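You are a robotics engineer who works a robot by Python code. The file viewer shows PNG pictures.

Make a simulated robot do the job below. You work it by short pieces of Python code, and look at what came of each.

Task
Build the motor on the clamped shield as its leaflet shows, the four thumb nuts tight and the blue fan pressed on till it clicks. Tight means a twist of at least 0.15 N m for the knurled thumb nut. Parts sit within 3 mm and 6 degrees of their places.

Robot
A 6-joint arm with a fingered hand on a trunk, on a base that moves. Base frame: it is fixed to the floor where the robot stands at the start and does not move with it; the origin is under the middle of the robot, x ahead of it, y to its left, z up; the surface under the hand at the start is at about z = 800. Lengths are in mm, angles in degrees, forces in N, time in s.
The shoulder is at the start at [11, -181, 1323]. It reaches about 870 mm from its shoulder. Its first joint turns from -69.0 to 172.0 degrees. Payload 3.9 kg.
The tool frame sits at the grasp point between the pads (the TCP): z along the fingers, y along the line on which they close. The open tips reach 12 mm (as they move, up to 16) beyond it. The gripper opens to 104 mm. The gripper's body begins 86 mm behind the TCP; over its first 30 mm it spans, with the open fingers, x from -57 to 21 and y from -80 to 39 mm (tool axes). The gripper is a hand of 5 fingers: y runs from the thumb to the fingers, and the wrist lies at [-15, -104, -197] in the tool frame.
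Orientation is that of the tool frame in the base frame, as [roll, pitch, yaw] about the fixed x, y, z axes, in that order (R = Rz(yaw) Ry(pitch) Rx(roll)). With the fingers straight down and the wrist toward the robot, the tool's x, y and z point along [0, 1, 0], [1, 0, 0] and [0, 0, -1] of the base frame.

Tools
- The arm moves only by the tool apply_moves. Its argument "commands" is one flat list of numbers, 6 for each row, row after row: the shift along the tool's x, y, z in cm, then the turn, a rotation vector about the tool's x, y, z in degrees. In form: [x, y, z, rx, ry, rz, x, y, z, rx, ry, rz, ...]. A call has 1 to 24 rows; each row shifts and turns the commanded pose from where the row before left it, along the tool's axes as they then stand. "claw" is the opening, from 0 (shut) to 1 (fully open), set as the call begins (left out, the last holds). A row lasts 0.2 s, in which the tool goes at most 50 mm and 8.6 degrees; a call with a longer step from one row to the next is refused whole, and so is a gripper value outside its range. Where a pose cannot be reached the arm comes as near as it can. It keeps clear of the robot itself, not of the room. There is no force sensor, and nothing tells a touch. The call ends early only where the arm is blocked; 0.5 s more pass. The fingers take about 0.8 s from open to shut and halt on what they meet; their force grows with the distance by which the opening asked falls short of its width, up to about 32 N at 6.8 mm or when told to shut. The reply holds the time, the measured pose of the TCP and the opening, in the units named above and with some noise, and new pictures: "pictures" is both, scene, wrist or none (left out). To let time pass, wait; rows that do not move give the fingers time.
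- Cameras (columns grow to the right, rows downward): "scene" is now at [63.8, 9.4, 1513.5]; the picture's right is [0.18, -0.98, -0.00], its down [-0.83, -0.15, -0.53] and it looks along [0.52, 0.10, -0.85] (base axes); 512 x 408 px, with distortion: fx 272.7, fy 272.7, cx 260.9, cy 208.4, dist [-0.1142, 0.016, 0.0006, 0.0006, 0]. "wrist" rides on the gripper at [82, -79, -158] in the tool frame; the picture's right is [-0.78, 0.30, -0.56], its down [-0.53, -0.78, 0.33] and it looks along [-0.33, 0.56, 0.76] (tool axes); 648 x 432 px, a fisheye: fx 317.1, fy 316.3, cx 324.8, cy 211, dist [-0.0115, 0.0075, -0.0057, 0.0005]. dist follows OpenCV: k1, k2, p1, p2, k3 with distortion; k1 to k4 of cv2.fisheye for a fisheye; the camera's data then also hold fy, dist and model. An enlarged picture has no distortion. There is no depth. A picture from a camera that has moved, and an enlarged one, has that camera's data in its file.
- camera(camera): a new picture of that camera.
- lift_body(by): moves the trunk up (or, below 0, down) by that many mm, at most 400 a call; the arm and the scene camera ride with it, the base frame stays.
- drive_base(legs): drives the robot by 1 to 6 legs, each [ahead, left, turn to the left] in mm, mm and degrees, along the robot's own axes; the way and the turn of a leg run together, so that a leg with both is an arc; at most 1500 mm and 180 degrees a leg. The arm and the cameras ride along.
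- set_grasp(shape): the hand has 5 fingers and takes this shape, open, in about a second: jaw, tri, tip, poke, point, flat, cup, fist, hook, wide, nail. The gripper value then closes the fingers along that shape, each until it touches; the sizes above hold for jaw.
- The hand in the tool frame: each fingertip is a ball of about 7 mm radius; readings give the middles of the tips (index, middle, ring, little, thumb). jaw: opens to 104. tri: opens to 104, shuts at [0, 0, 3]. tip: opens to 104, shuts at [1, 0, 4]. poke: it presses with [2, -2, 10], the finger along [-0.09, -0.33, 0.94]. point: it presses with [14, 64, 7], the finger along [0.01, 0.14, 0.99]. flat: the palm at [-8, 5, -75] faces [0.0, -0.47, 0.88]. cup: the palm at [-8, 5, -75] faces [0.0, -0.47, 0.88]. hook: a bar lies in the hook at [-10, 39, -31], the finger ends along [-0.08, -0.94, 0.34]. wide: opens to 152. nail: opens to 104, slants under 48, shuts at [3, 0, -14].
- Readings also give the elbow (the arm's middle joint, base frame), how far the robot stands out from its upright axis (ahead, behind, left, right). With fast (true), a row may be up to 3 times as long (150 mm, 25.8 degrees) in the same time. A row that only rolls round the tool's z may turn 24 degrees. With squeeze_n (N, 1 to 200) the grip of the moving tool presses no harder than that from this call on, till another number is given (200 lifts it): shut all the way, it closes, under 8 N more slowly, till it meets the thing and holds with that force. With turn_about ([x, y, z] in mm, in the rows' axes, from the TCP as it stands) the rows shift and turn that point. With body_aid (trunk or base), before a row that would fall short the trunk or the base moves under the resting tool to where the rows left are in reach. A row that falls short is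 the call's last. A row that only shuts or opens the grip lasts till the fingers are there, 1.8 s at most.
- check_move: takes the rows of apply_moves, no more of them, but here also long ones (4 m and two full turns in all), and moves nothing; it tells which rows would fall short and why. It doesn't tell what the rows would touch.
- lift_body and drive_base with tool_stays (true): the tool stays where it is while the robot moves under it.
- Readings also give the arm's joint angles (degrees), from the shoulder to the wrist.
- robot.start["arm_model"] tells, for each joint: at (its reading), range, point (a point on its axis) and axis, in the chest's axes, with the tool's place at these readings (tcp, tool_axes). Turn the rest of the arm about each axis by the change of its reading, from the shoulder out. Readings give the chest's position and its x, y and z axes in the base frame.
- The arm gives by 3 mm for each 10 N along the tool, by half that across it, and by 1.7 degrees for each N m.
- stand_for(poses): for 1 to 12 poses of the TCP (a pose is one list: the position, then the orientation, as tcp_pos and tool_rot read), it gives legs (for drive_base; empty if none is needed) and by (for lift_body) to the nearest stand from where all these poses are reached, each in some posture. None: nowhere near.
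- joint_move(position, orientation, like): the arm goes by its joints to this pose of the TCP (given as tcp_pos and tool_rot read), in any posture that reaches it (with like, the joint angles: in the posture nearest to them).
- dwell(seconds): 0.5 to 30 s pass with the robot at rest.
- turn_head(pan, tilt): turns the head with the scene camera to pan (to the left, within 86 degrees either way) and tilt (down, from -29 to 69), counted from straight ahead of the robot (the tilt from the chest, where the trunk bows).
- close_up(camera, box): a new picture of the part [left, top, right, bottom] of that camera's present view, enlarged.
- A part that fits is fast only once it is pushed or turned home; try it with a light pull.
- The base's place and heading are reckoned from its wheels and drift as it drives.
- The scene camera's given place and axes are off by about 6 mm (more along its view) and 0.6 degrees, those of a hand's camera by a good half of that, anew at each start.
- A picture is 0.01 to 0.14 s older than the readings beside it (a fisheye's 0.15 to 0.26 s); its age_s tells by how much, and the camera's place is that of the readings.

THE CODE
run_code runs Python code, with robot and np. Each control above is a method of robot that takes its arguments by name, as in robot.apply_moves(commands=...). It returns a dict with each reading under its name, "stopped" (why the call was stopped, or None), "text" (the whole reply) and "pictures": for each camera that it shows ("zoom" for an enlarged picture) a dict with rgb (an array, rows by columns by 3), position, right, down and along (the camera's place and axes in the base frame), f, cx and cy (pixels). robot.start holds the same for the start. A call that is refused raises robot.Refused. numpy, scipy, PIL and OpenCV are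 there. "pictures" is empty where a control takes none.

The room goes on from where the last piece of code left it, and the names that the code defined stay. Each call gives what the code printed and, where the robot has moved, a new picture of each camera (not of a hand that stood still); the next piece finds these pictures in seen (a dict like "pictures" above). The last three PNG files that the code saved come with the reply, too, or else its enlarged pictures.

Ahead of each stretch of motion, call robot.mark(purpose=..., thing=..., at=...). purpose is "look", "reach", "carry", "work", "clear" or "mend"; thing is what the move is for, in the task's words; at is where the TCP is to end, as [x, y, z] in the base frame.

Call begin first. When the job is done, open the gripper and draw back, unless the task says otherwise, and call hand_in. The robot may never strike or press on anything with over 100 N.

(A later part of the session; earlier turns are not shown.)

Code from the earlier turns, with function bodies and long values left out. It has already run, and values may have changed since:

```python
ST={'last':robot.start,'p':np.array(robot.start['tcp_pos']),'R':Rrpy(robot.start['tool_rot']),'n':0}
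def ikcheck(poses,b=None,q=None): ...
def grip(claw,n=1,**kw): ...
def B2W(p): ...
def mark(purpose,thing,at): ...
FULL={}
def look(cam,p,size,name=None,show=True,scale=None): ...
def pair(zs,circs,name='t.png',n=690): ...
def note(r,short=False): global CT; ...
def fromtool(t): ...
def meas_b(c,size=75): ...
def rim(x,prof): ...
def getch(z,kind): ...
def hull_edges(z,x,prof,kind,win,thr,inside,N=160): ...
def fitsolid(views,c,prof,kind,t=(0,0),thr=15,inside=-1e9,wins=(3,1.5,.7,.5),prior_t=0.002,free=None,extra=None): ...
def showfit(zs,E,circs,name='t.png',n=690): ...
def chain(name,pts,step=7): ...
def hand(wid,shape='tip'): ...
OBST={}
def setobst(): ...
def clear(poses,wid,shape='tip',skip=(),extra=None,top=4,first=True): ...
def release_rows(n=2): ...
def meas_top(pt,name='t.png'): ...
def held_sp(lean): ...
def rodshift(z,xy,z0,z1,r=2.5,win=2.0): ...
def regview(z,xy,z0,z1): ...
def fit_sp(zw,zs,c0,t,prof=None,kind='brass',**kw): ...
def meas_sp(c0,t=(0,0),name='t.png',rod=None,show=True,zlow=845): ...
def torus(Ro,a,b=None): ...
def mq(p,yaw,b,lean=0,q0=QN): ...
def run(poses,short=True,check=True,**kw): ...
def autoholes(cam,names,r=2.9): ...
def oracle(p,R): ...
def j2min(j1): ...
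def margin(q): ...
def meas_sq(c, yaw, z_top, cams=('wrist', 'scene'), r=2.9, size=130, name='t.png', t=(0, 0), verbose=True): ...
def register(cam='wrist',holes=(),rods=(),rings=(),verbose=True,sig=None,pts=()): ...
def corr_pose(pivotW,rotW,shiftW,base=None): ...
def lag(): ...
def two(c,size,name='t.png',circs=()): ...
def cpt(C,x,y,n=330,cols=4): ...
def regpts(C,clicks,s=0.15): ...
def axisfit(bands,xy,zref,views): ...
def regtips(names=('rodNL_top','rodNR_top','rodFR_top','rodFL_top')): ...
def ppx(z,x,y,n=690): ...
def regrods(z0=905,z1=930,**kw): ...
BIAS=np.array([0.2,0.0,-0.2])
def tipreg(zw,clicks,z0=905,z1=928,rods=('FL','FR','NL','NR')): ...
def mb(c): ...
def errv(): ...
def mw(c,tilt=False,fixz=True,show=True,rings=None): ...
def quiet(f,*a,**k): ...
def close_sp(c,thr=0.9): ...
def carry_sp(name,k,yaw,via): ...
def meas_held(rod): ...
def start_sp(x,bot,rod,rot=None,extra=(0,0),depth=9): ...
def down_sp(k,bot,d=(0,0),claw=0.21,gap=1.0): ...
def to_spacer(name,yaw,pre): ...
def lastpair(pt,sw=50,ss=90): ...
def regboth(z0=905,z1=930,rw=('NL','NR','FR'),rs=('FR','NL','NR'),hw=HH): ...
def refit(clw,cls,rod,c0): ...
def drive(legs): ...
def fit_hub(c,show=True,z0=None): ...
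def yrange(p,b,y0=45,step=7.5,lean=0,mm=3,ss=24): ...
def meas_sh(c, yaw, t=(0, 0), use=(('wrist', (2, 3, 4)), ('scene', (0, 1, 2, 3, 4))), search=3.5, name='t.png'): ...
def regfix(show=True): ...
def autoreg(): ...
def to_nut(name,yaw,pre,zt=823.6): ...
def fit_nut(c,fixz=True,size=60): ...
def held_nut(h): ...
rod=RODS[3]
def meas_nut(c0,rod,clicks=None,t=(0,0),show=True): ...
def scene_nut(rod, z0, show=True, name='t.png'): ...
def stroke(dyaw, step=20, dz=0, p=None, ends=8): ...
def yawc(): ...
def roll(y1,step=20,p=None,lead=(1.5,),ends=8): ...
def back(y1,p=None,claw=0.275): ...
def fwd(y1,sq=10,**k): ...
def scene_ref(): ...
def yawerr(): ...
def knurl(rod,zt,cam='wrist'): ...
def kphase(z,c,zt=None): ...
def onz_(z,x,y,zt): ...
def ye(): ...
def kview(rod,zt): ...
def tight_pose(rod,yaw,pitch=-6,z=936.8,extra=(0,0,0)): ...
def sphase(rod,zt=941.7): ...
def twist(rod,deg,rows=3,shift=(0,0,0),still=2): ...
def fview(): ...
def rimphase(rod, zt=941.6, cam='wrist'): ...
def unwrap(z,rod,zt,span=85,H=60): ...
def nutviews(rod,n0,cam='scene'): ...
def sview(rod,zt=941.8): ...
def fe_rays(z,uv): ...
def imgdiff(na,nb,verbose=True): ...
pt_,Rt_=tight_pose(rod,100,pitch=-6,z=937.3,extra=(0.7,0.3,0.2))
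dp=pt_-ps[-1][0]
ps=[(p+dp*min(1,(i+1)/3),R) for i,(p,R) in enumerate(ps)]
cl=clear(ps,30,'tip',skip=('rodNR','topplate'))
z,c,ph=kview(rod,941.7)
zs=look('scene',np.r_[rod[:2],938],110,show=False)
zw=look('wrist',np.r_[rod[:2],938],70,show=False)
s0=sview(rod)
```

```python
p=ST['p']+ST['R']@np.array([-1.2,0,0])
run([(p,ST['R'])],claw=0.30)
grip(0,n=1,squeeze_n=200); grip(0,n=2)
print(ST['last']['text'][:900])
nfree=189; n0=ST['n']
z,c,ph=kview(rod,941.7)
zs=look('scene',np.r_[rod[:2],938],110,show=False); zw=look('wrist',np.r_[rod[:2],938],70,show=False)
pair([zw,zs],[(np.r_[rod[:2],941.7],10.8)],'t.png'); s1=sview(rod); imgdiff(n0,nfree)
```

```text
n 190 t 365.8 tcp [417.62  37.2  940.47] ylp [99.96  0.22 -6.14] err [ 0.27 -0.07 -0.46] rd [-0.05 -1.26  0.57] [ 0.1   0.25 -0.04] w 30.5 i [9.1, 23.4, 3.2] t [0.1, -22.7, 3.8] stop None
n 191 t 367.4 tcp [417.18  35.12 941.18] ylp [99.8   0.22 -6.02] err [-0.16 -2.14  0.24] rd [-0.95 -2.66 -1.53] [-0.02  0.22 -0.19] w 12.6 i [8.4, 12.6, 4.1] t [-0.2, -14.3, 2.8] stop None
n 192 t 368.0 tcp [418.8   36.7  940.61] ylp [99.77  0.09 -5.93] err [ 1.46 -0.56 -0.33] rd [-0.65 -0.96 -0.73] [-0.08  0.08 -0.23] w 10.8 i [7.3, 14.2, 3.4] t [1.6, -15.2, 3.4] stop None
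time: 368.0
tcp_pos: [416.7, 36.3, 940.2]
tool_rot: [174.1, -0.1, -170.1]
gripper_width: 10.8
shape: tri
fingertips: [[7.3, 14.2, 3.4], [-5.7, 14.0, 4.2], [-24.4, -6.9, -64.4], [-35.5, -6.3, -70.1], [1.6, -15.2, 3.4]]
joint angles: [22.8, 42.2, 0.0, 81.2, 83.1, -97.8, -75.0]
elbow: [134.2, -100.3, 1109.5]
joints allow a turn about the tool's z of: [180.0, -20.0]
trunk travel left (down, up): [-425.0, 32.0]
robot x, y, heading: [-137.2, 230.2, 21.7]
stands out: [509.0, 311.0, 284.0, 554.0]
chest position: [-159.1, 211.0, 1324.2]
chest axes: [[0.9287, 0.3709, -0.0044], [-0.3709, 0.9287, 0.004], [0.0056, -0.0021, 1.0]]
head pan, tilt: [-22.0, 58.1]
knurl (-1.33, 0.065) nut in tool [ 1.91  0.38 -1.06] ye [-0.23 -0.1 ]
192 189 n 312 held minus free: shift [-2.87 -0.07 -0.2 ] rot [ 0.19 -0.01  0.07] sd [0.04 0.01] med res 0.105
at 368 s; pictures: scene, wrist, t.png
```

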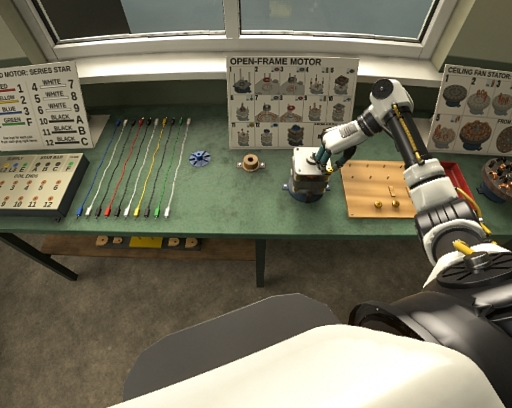

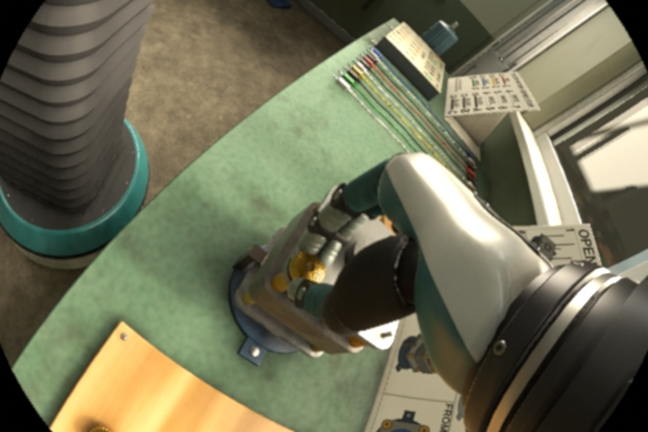

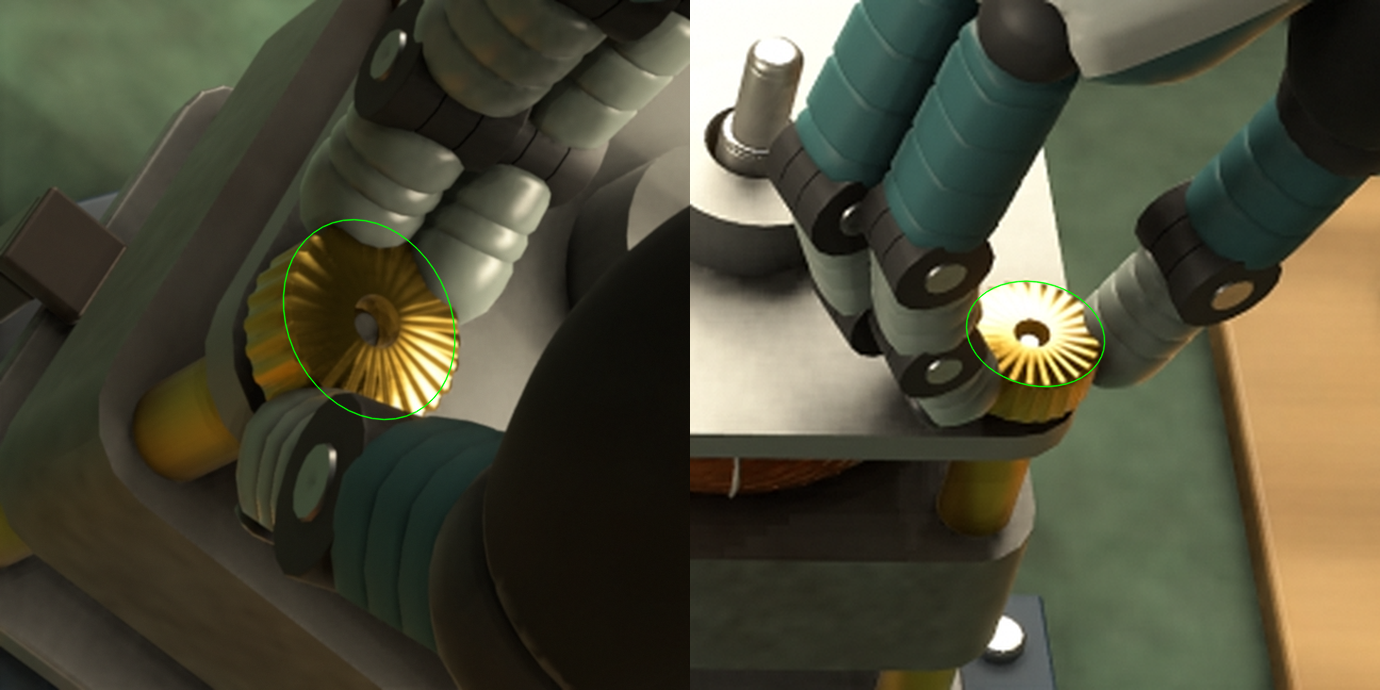

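```python
run(twist(rod,20,rows=4,shift=(0.6,0,0),still=3),claw=0,squeeze_n=200)
print(ST['last']['fingertips'])
nh=ST['n']
z,c,ph=kview(rod,941.7)
zs=look('scene',np.r_[rod[:2],938],110,show=False); zw=look('wrist',np.r_[rod[:2],938],70,show=False)
pair([zw,zs],[(np.r_[rod[:2],941.7],10.8)],'t.png'); s2=sview(rod)
from PIL import Image
Image.fromarray(np.vstack([unwrap(s,rod,941.7) for s in (s0,s1,s2)])).save('u.png')
```

```text
n 193 t 369.5 tcp [416.29  34.69 940.27] ylp [80.17  0.05 -5.94] err [-0.31 -1.77 -0.66] rd [-0.6  -0.36 -1.03] [-0.05  0.06  0.18] w 10.6 i [7.2, 13.3, 2.2] t [-4.8, -14.3, 2.5] stop None
[[7.2, 13.3, 2.2], [-8.8, 12.9, 4.0], [-25.7, -4.0, -65.8], [-37.0, -5.7, -70.2], [-4.8, -14.3, 2.5]]
knurl (3.84, 0.182) nut in tool [-0.56  1.5  -1.28] ye [0.17 0.2 ]
at 370 s; pictures: scene, wrist, t.png, u.png
```

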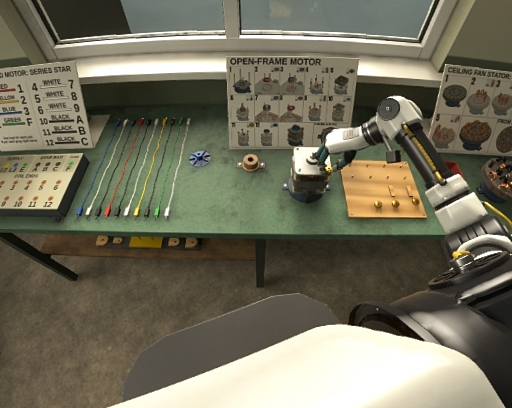

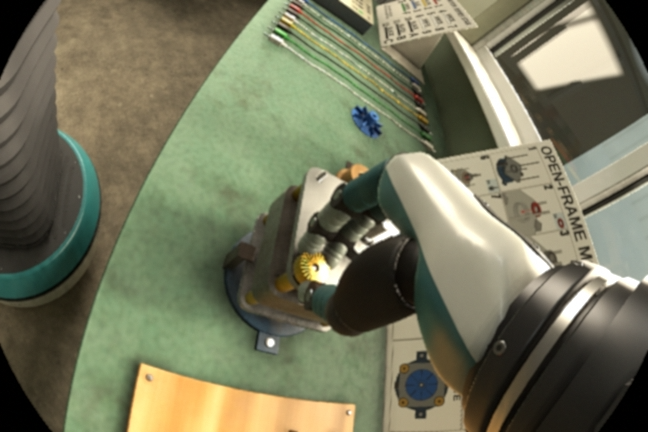

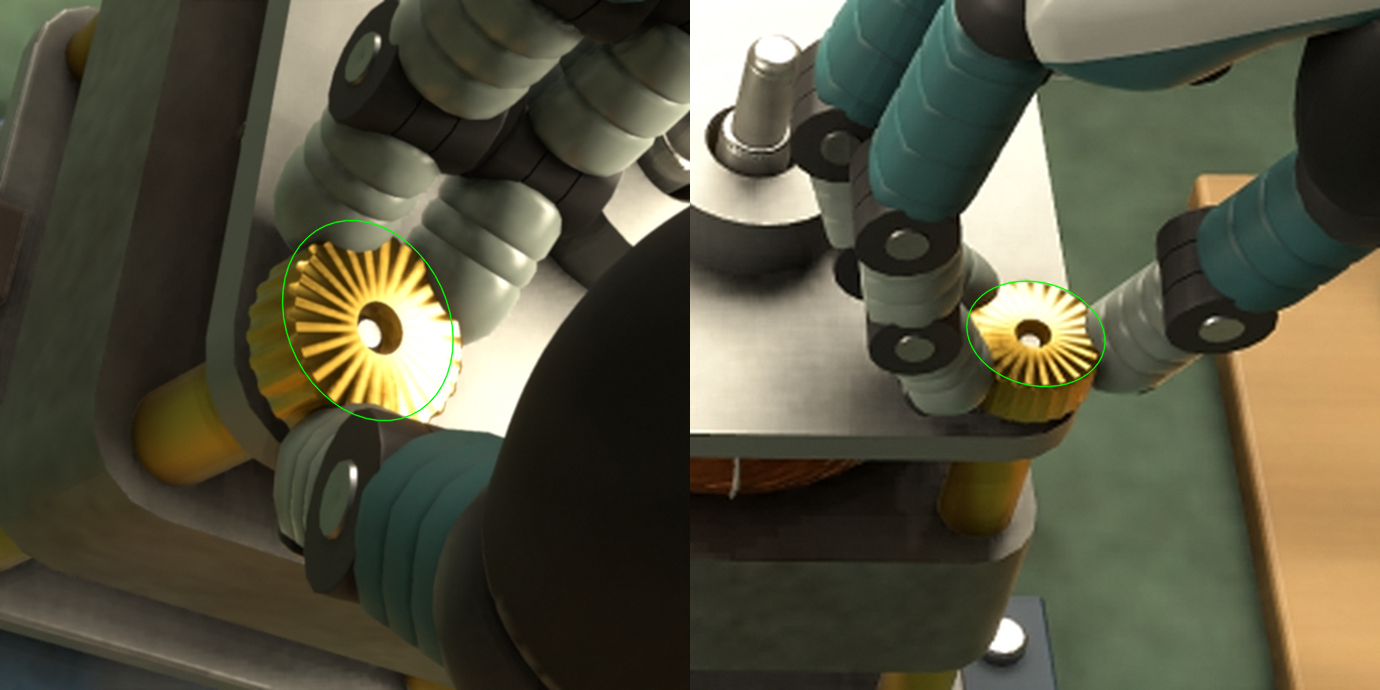

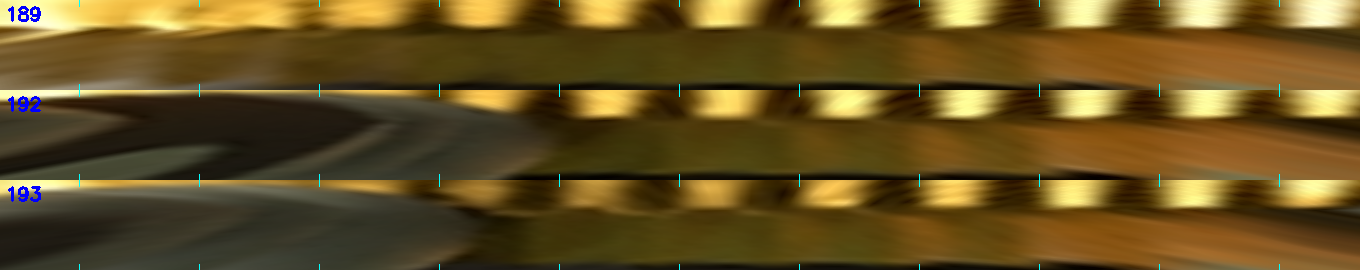

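```python
run(twist(rod,10,rows=2,still=3),claw=0,squeeze_n=200)
print(ST['last']['fingertips'])
nh=ST['n']
z,c,ph=kview(rod,941.7)
zs=look('scene',np.r_[rod[:2],938],110,show=False); zw=look('wrist',np.r_[rod[:2],938],70,show=False)
pair([zw,zs],[(np.r_[rod[:2],941.7],10.8)],'t.png'); s3=sview(rod)
Image.fromarray(np.vstack([unwrap(s,rod,941.7) for s in (s0,s1,s2,s3)])).save('u.png')
```

```text
n 194 t 370.6 tcp [416.12  35.56 940.4 ] ylp [70.23  0.08 -5.86] err [-0.26 -0.84 -0.54] rd [-0.19 -0.1  -1.13] [-0.1   0.13  0.23] w 11.2 i [7.6, 13.8, 2.6] t [-3.5, -13.7, 2.0] stop None
[[7.6, 13.8, 2.6], [-8.8, 12.9, 4.0], [-25.7, -4.0, -65.8], [-37.0, -5.7, -70.2], [-3.5, -13.7, 2.0]]
knurl (-3.04, 0.17) nut in tool [-0.17  1.46 -1.16] ye [0.23 0.1 ]
at 371 s; pictures: scene, wrist, t.png, u.png
```

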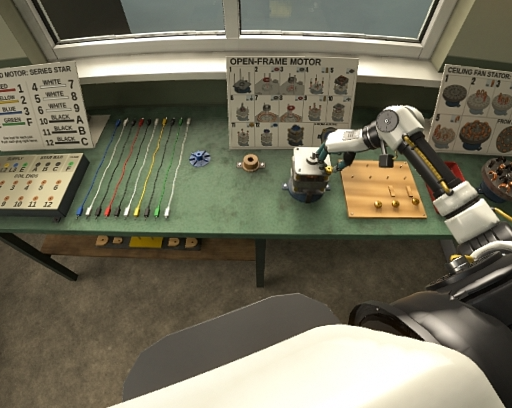

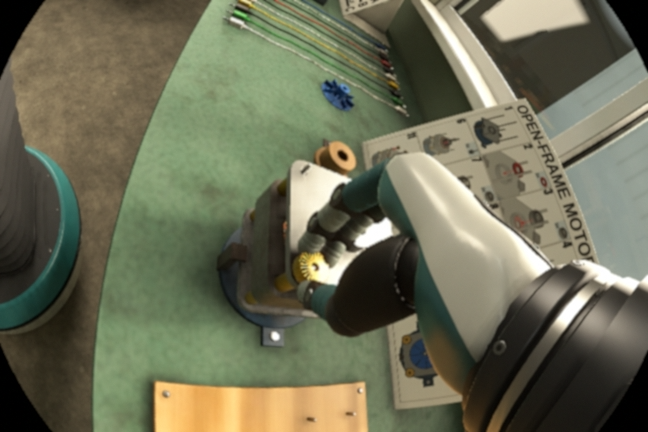

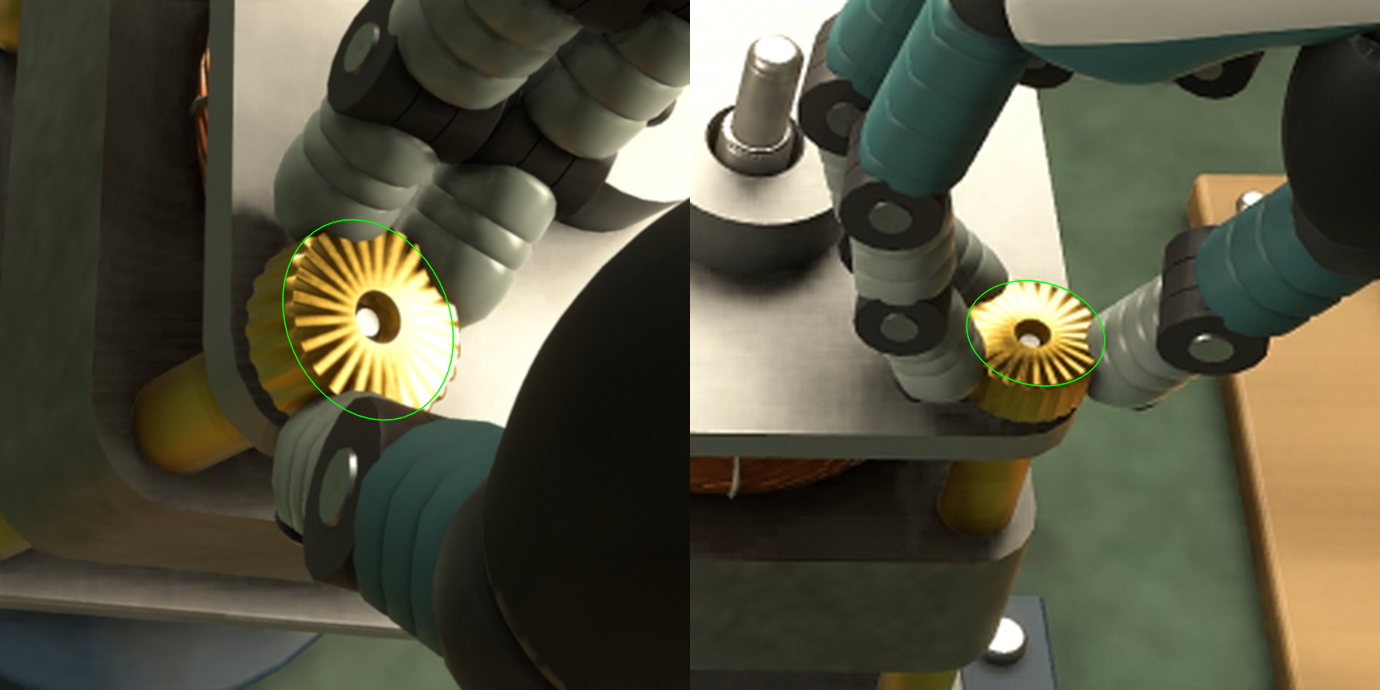

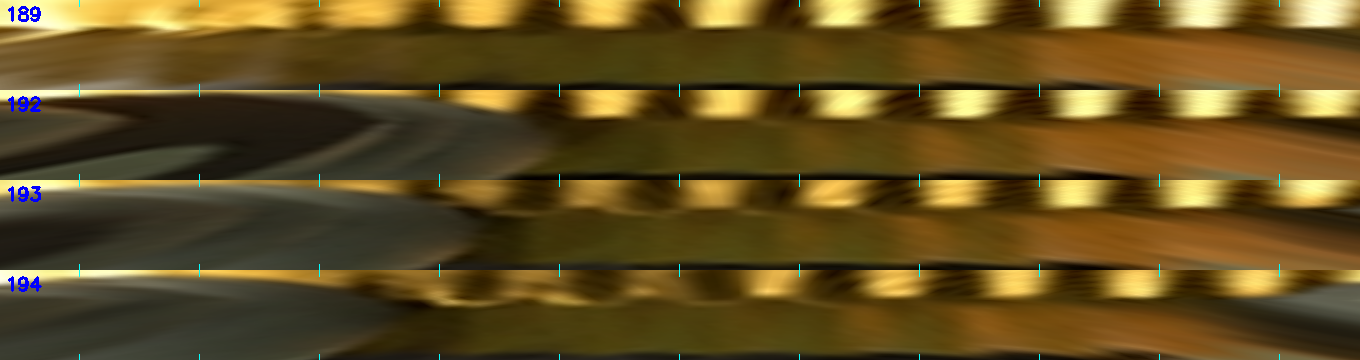

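```python
run(twist(rod,12,rows=2,still=3),claw=0,squeeze_n=200)
print(ST['last']['fingertips'])
nh=ST['n']
z,c,ph=kview(rod,941.7)
zs=look('scene',np.r_[rod[:2],938],110,show=False); zw=look('wrist',np.r_[rod[:2],938],70,show=False)
pair([zw,zs],[(np.r_[rod[:2],941.7],10.8)],'t.png'); s4=sview(rod)
Image.fromarray(np.vstack([unwrap(s,rod,941.7) for s in (s1,s2,s3,s4)])).save('u.png')
```

```text
n 195 t 372.1 tcp [406.23  35.98 941.72] ylp [58.19  0.45 -6.01] err [-10.01  -0.34   0.79] rd [-10.34  -0.62   1.77] [0.25 0.38 0.19] w 4.5 i [6.4, 6.8, 2.6] t [6.4, 3.9, -3.6] stop None
[[6.4, 6.8, 2.6], [-9.7, -8.3, -6.2], [-25.7, -4.0, -65.8], [-37.0, -5.7, -70.2], [6.4, 3.9, -3.6]]
knurl (-7.2, 0.022) nut in tool [-4.44  6.53  0.68] ye [0.19 0.  ]
at 372 s; pictures: scene, wrist, t.png, u.png
```

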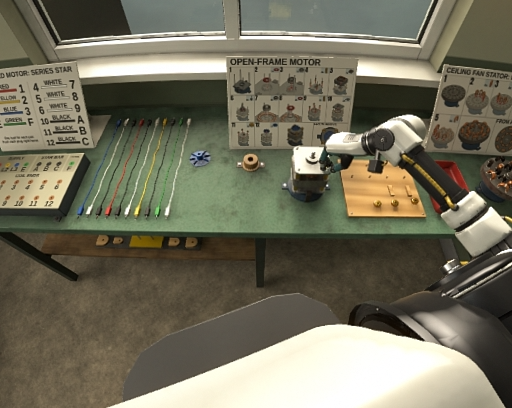

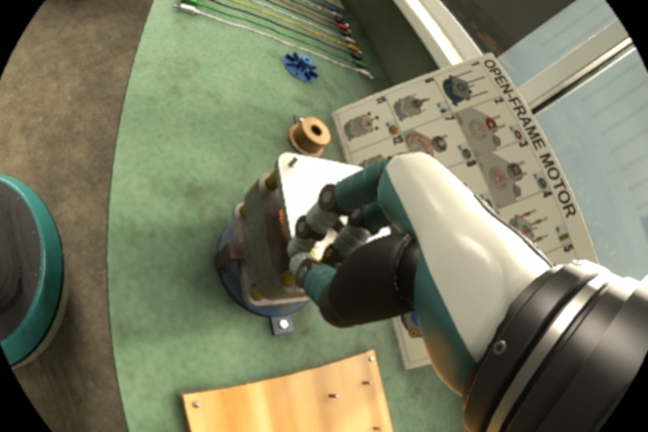

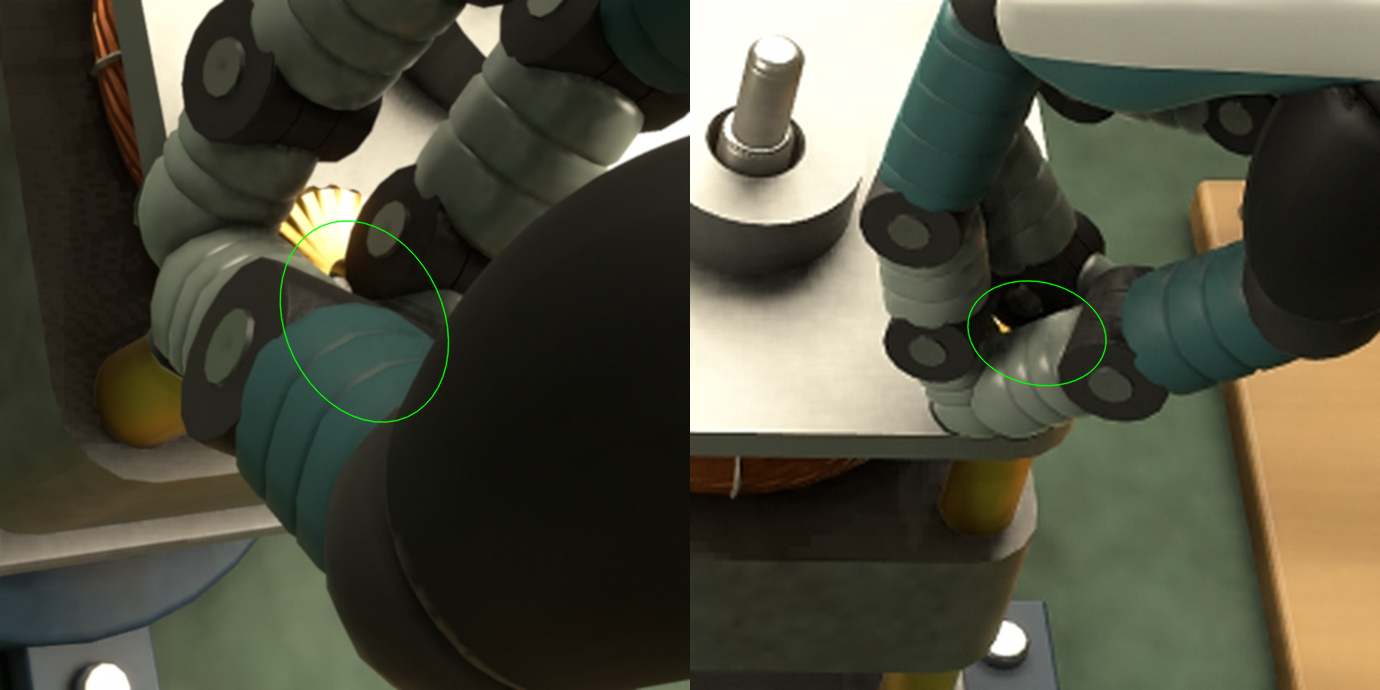

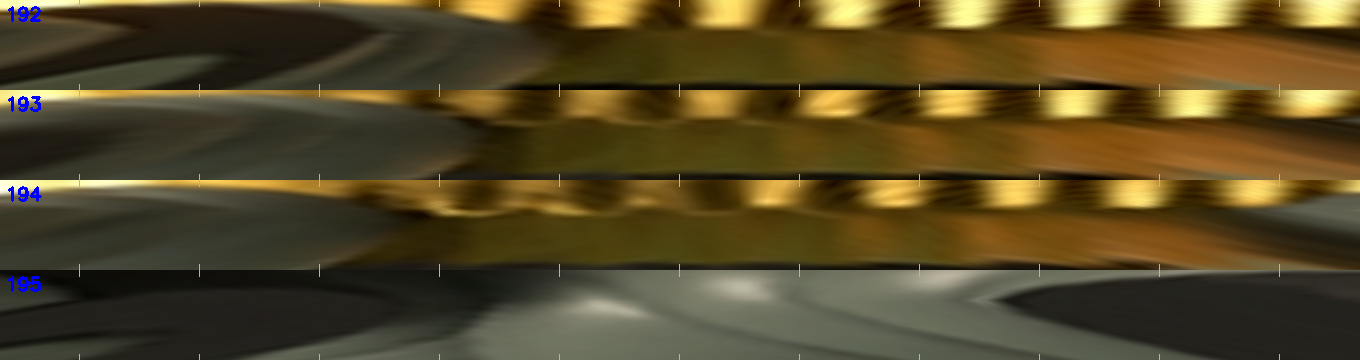

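```python
mark('mend','knurled thumb nut',ST['p'])
grip(0.31,n=1); grip(0.31,n=2)
print(ST['last']['fingertips'])
z,c,ph=kview(rod,941.7)
zs=look('scene',np.r_[rod[:2],938],110,show=False); zw=look('wrist',np.r_[rod[:2],938],70,show=False)
pair([zw,zs],[(np.r_[rod[:2],941.7],10.8)],'t.png'); s5=sview(rod)
Image.fromarray(np.vstack([unwrap(s,rod,941.7) for s in (s1,s2,s3,s5)])).save('u.png')
scene_nut(rod,941.7,show=False)
```

```text
n 196 t 373.7 tcp [415.85  35.42 939.69] ylp [57.91  0.03 -6.29] err [-0.38 -0.9  -1.24] rd [-0.04 -1.62 -1.63] [ 0.26 -0.13 -0.09] w 33.0 i [8.8, 23.6, 4.5] t [-1.8, -23.9, 2.9] stop None
n 197 t 374.1 tcp [415.91  35.46 939.91] ylp [57.92 -0.01 -6.28] err [-0.33 -0.86 -1.02] rd [-0.04 -1.62 -1.43] [ 0.23 -0.15 -0.08] w 33.0 i [8.8, 23.6, 4.5] t [-1.8, -23.9, 2.9] stop None
[[8.8, 23.6, 4.5], [-9.4, 24.2, 4.2], [-24.7, -6.4, -55.9], [-35.2, -7.9, -62.6], [-1.8, -23.9, 2.9]]
knurl (2.84, 0.155) nut in tool [ 0.34  1.13 -1.67] ye [-0.08 -0.1 ]
nut top z 941.68 side 0.09 r 2.80 q 0.78
at 374 s; pictures: scene, wrist, t.png, u.png
```

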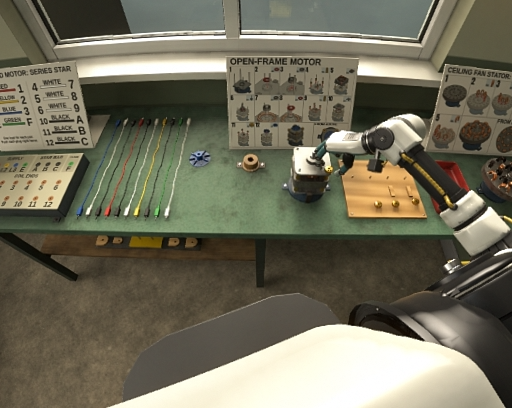

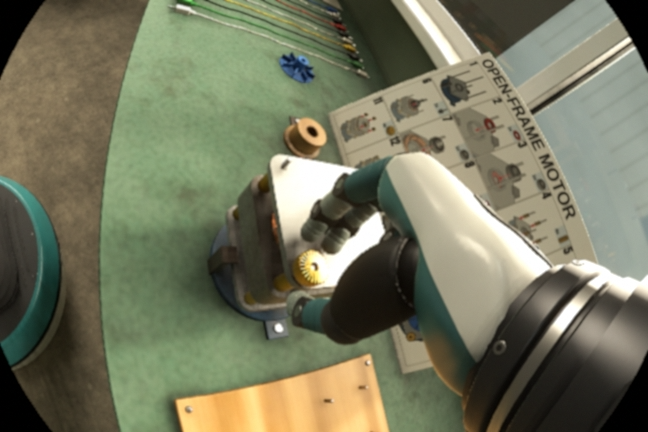

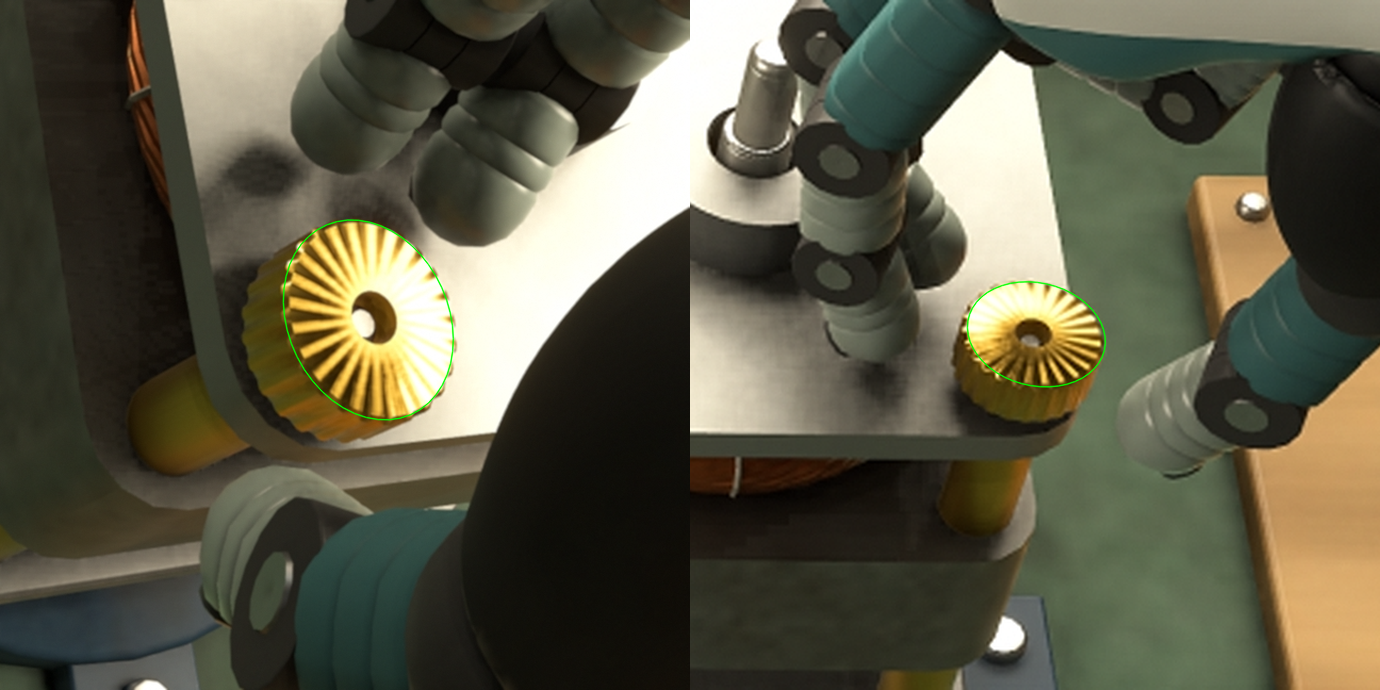

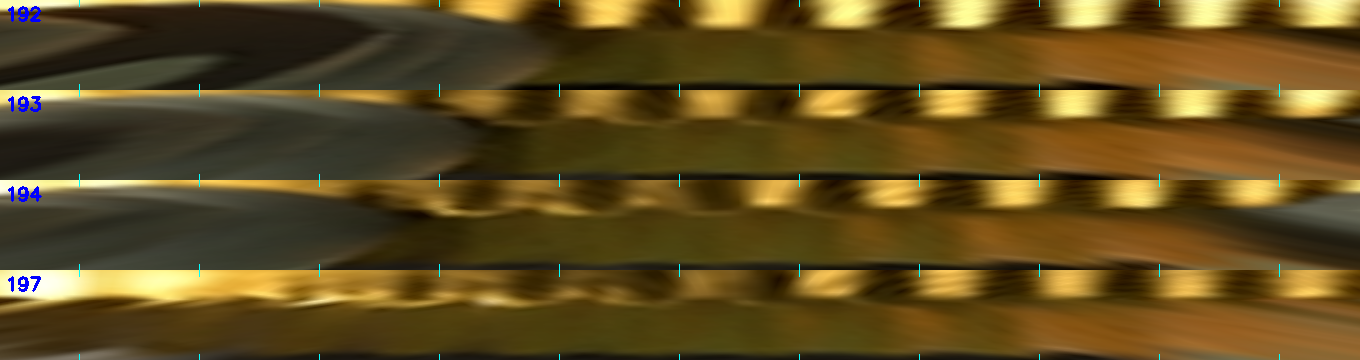

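```python
mark('work','knurled thumb nut',ST['p'])
nf0=ST['n']
run([(ST['p']+[0,0,-0.5],ST['R'])],claw=0,squeeze_n=24)
grip(0,n=2)
print(ST['last']['fingertips']); n0=ST['n']
z,c,ph=kview(rod,941.7); imgdiff(n0,nf0)
s6=sview(rod)
zs=look('scene',np.r_[rod[:2],938],110,show=False); zw=look('wrist',np.r_[rod[:2],938],70,show=False)
pair([zw,zs],[(np.r_[rod[:2],941.7],10.8)],'t.png')
```

```text
n 198 t 376.1 tcp [415.71  35.13 939.63] ylp [57.94  0.   -6.24] err [-0.52 -1.19 -0.8 ] rd [-0.24 -2.02 -1.13] [ 0.21 -0.12 -0.06] w 14.0 i [8.9, 12.9, 3.8] t [-0.6, -14.8, 3.2] stop None
n 199 t 376.6 tcp [415.59  35.42 939.61] ylp [57.95  0.   -6.23] err [-0.64 -0.9  -0.82] rd [-0.34 -1.72 -1.23] [ 0.19 -0.12 -0.04] w 14.6 i [8.9, 12.9, 3.8] t [-0.6, -14.8, 3.2] stop None
[[8.9, 12.9, 3.8], [-7.9, 13.8, 3.5], [-25.1, -4.3, -65.0], [-36.9, -5.3, -70.9], [-0.6, -14.8, 3.2]]
knurl (3.37, 0.182) nut in tool [ 0.39  1.28 -1.96] ye [-0.04 -0.1 ]
199 197 n 339 held minus free: shift [ 0.07 -0.26  0.05] rot [ 0.04 -0.01 -0.05] sd [0.04 0.01] med res 0.054
at 377 s; pictures: scene, wrist, t.png
```

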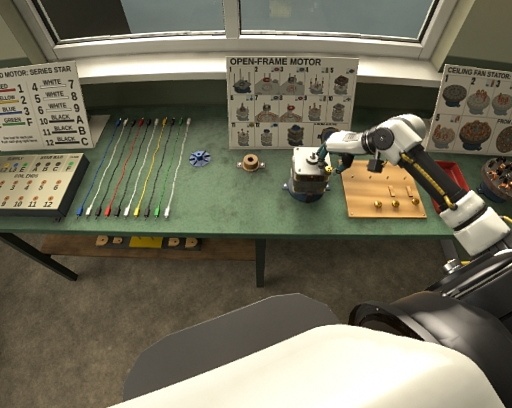

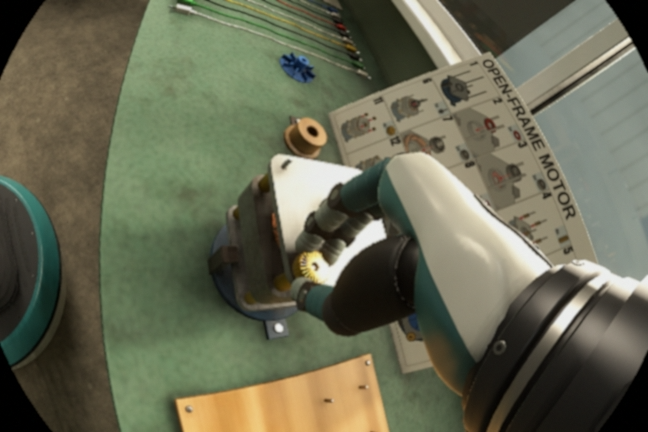

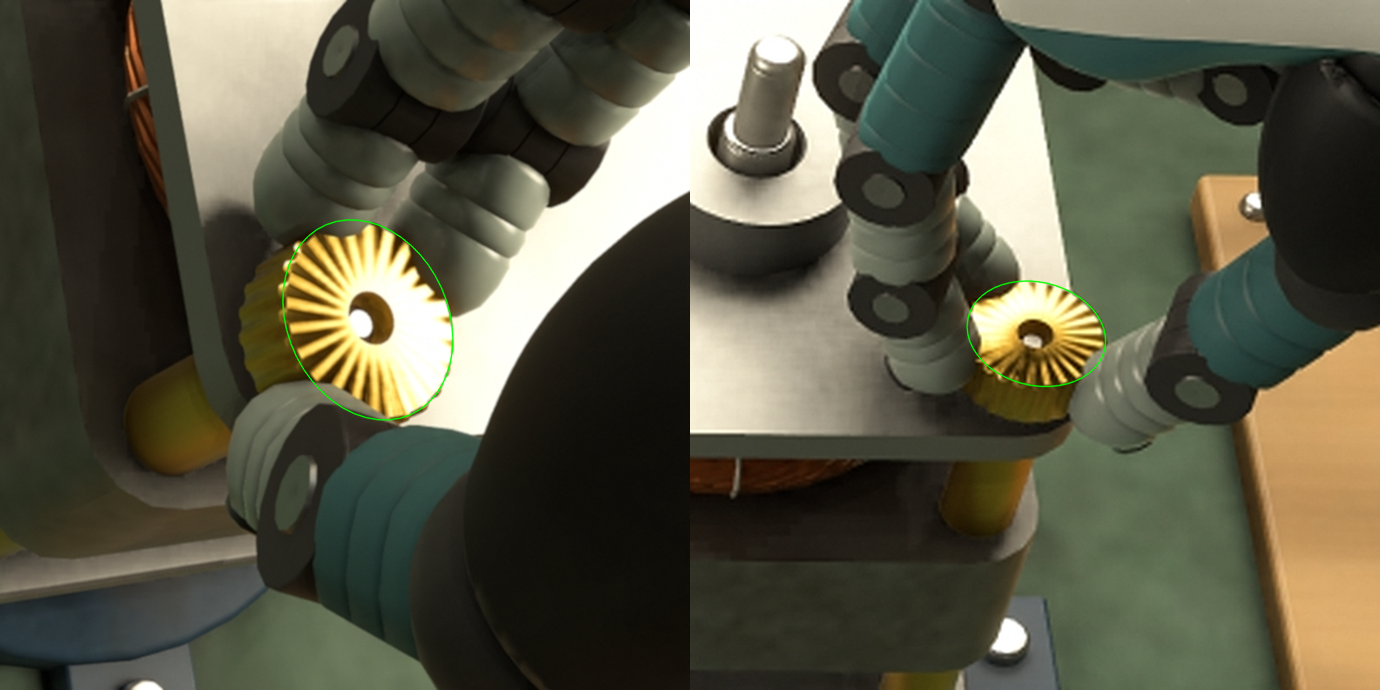

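```python
run(twist(rod,24,rows=7,still=2),claw=0,squeeze_n=24)
print(ST['last']['fingertips'])
nh=ST['n']
z,c,ph=kview(rod,941.7)
zs=look('scene',np.r_[rod[:2],938],110,show=False); zw=look('wrist',np.r_[rod[:2],938],70,show=False)
pair([zw,zs],[(np.r_[rod[:2],941.7],10.8)],'t.png'); s7=sview(rod)
Image.fromarray(np.vstack([unwrap(s,rod,941.7) for s in (s5,s6,s7)])).save('u.png')
```

```text
n 200 t 378.5 tcp [414.    37.33 938.74] ylp [33.87  0.24 -6.2 ] err [-1.59  0.9  -1.7 ] rd [-1.99  0.96 -0.03] [ 0.31 -0.03 -0.13] w 12.8 i [8.4, 12.5, 2.8] t [-3.7, -14.4, 2.0] stop None
[[8.4, 12.5, 2.8], [-10.5, 15.1, 4.3], [-25.0, -4.7, -65.8], [-36.9, -5.3, -70.9], [-3.7, -14.4, 2.0]]
knurl (2.43, 0.2) nut in tool [-0.84  1.59 -2.81] ye [-0.13 -0.1 ]
at 379 s; pictures: scene, wrist, t.png, u.png
```

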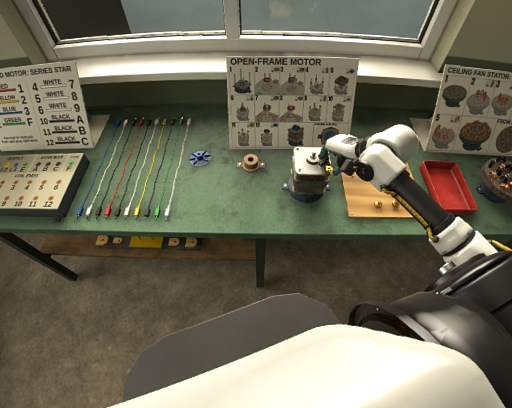

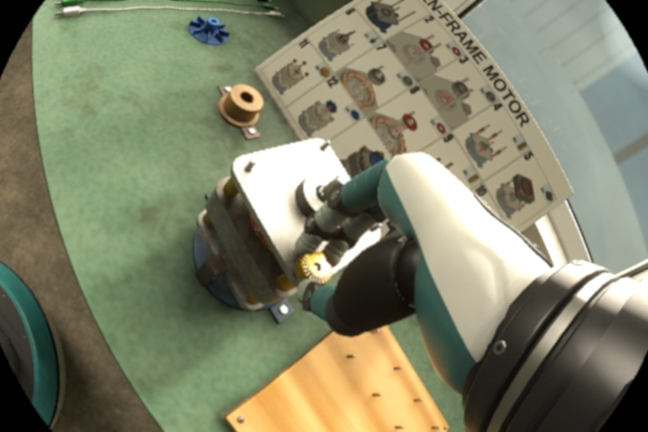

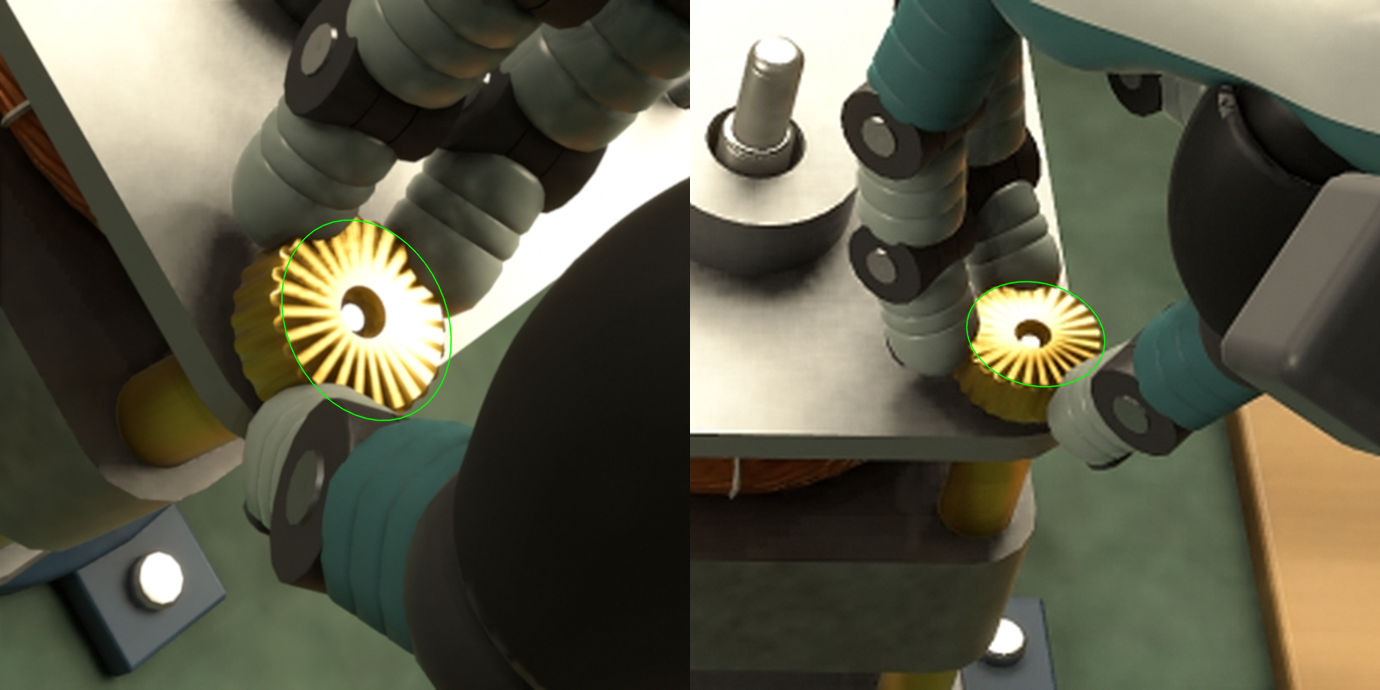

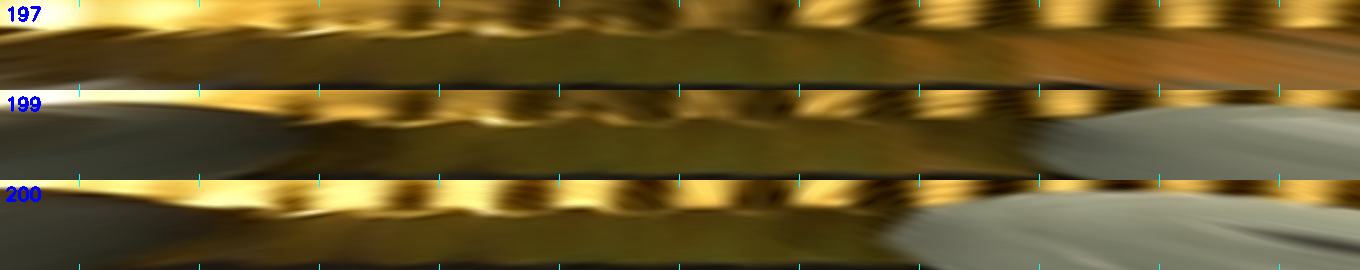

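```python
run(twist(rod,7,rows=2,still=2),claw=0,squeeze_n=24)
print(ST['last']['fingertips'])
nh=ST['n']
z,c,ph=kview(rod,941.7)
zs=look('scene',np.r_[rod[:2],938],110,show=False); zw=look('wrist',np.r_[rod[:2],938],70,show=False)
pair([zw,zs],[(np.r_[rod[:2],941.7],10.8)],'t.png'); s8=sview(rod)
Image.fromarray(np.vstack([unwrap(s,rod,941.7) for s in (s5,s7,s8)])).save('u.png')
```

```text
n 201 t 379.6 tcp [414.26  37.18 939.66] ylp [27.14  0.26 -6.05] err [-1.44  0.52 -0.78] rd [-2.19  0.94  0.07] [0.26 0.07 0.15] w 12.7 i [8.4, 12.5, 2.8] t [-3.7, -14.4, 2.0] stop None
[[8.4, 12.5, 2.8], [-10.5, 15.1, 4.3], [-25.0, -4.7, -65.8], [-36.9, -5.3, -70.9], [-3.7, -14.4, 2.0]]
knurl (2.47, 0.19) nut in tool [-1.16  2.38 -1.8 ] ye [0.15 0.1 ]
at 380 s; pictures: scene, wrist, t.png, u.png
```

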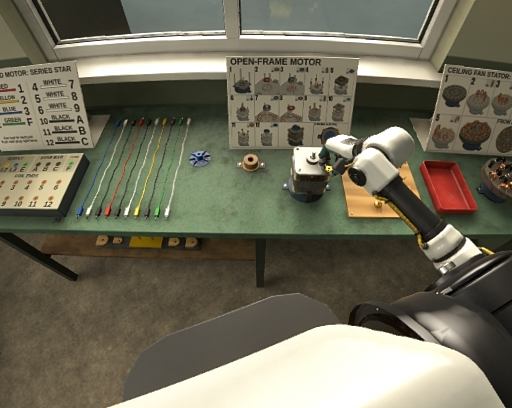

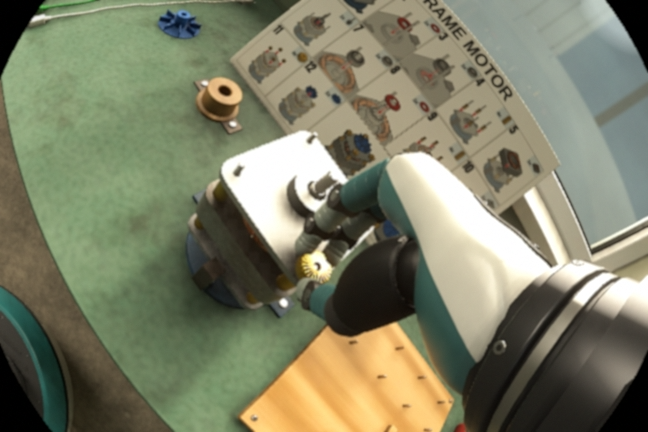

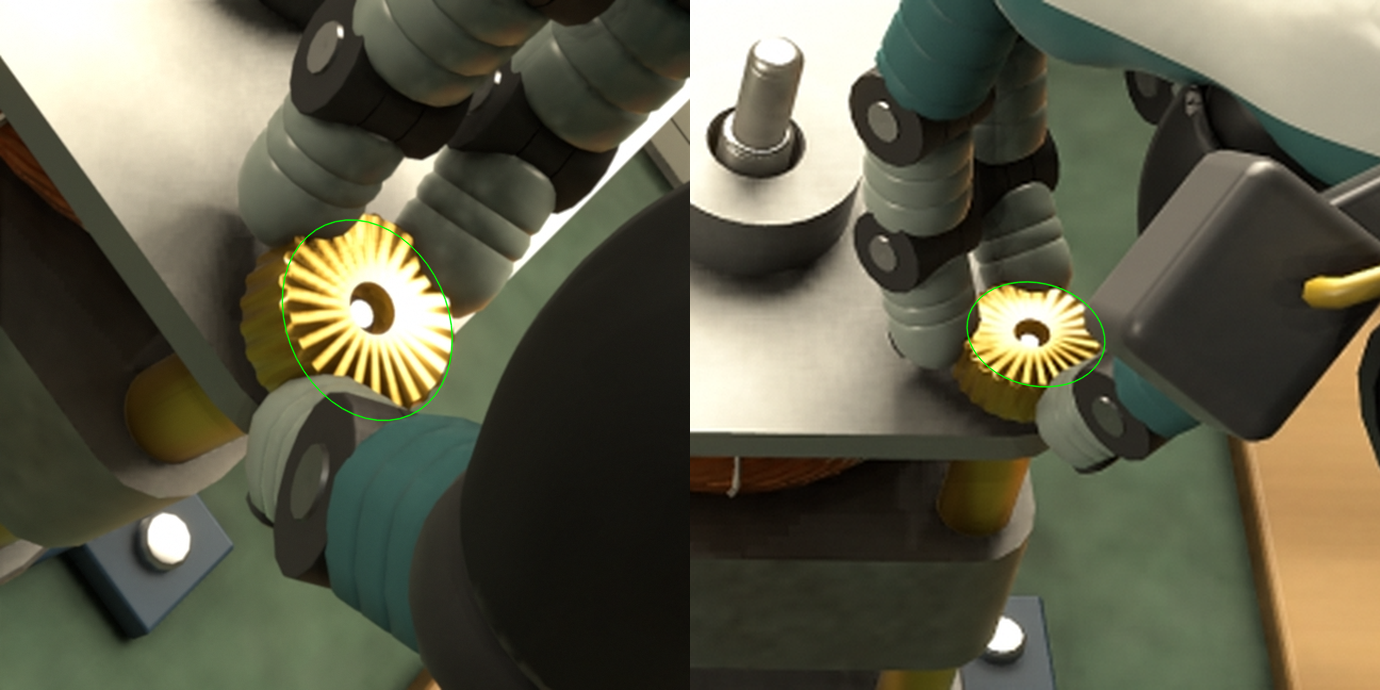

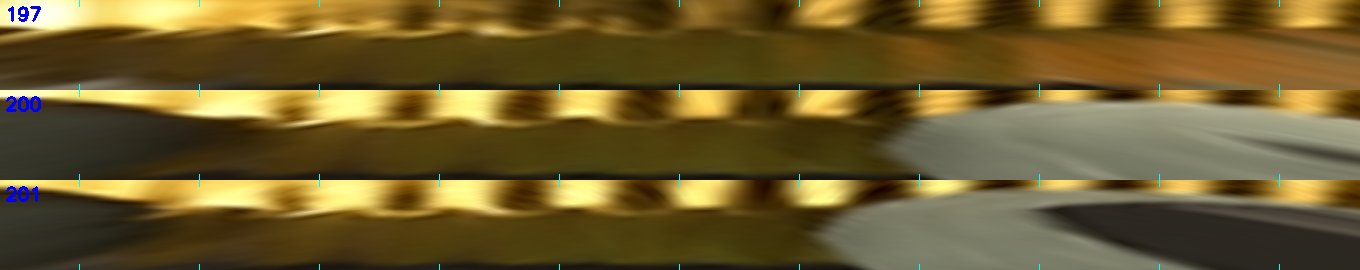

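```python
mark('clear','knurled thumb nut',ST['p'])
grip(0.29,n=1); grip(0.29,n=2)
print(ST['last']['fingertips']); nf=ST['n']
z,c,ph=kview(rod,941.7); imgdiff(nh,nf); imgdiff(nh,nf-1) if ('wrist',nf-1) in FULL else None
s9=sview(rod); Image.fromarray(np.vstack([unwrap(s,rod,941.7) for s in (s5,s8,s9)])).save('u.png')
```

```text
n 202 t 381.0 tcp [414.37  36.63 941.48] ylp [26.85  0.23 -6.1 ] err [-1.33 -0.03  1.05] rd [-0.39 -0.76 -0.63] [ 0.25  0.01 -0.15] w 31.0 i [8.9, 21.5, 3.9] t [-0.4, -23.0, 2.4] stop None
n 203 t 381.5 tcp [414.26  36.58 941.37] ylp [26.86  0.21 -6.08] err [-1.44 -0.08  0.94] rd [-0.49 -0.86 -0.73] [ 0.22  0.02 -0.14] w 31.0 i [8.9, 21.5, 3.9] t [-0.4, -23.0, 2.4] stop None
[[8.9, 21.5, 3.9], [-9.7, 21.7, 3.6], [-24.8, -6.8, -54.8], [-37.1, -7.6, -62.0], [-0.4, -23.0, 2.4]]
knurl (3.14, 0.189) nut in tool [-0.74  2.51 -0.07] ye [-0.14 -0.2 ]
201 203 n 480 held minus free: shift [ 1.2  -0.6   0.33] rot [ 0.05  0.08 -0.25] sd [0.03 0.01] med res 0.040
201 202 n 485 held minus free: shift [ 1.23 -0.76  0.42] rot [ 0.07  0.09 -0.27] sd [0.03 0.01] med res 0.054
at 382 s; pictures: scene, wrist, u.png
```

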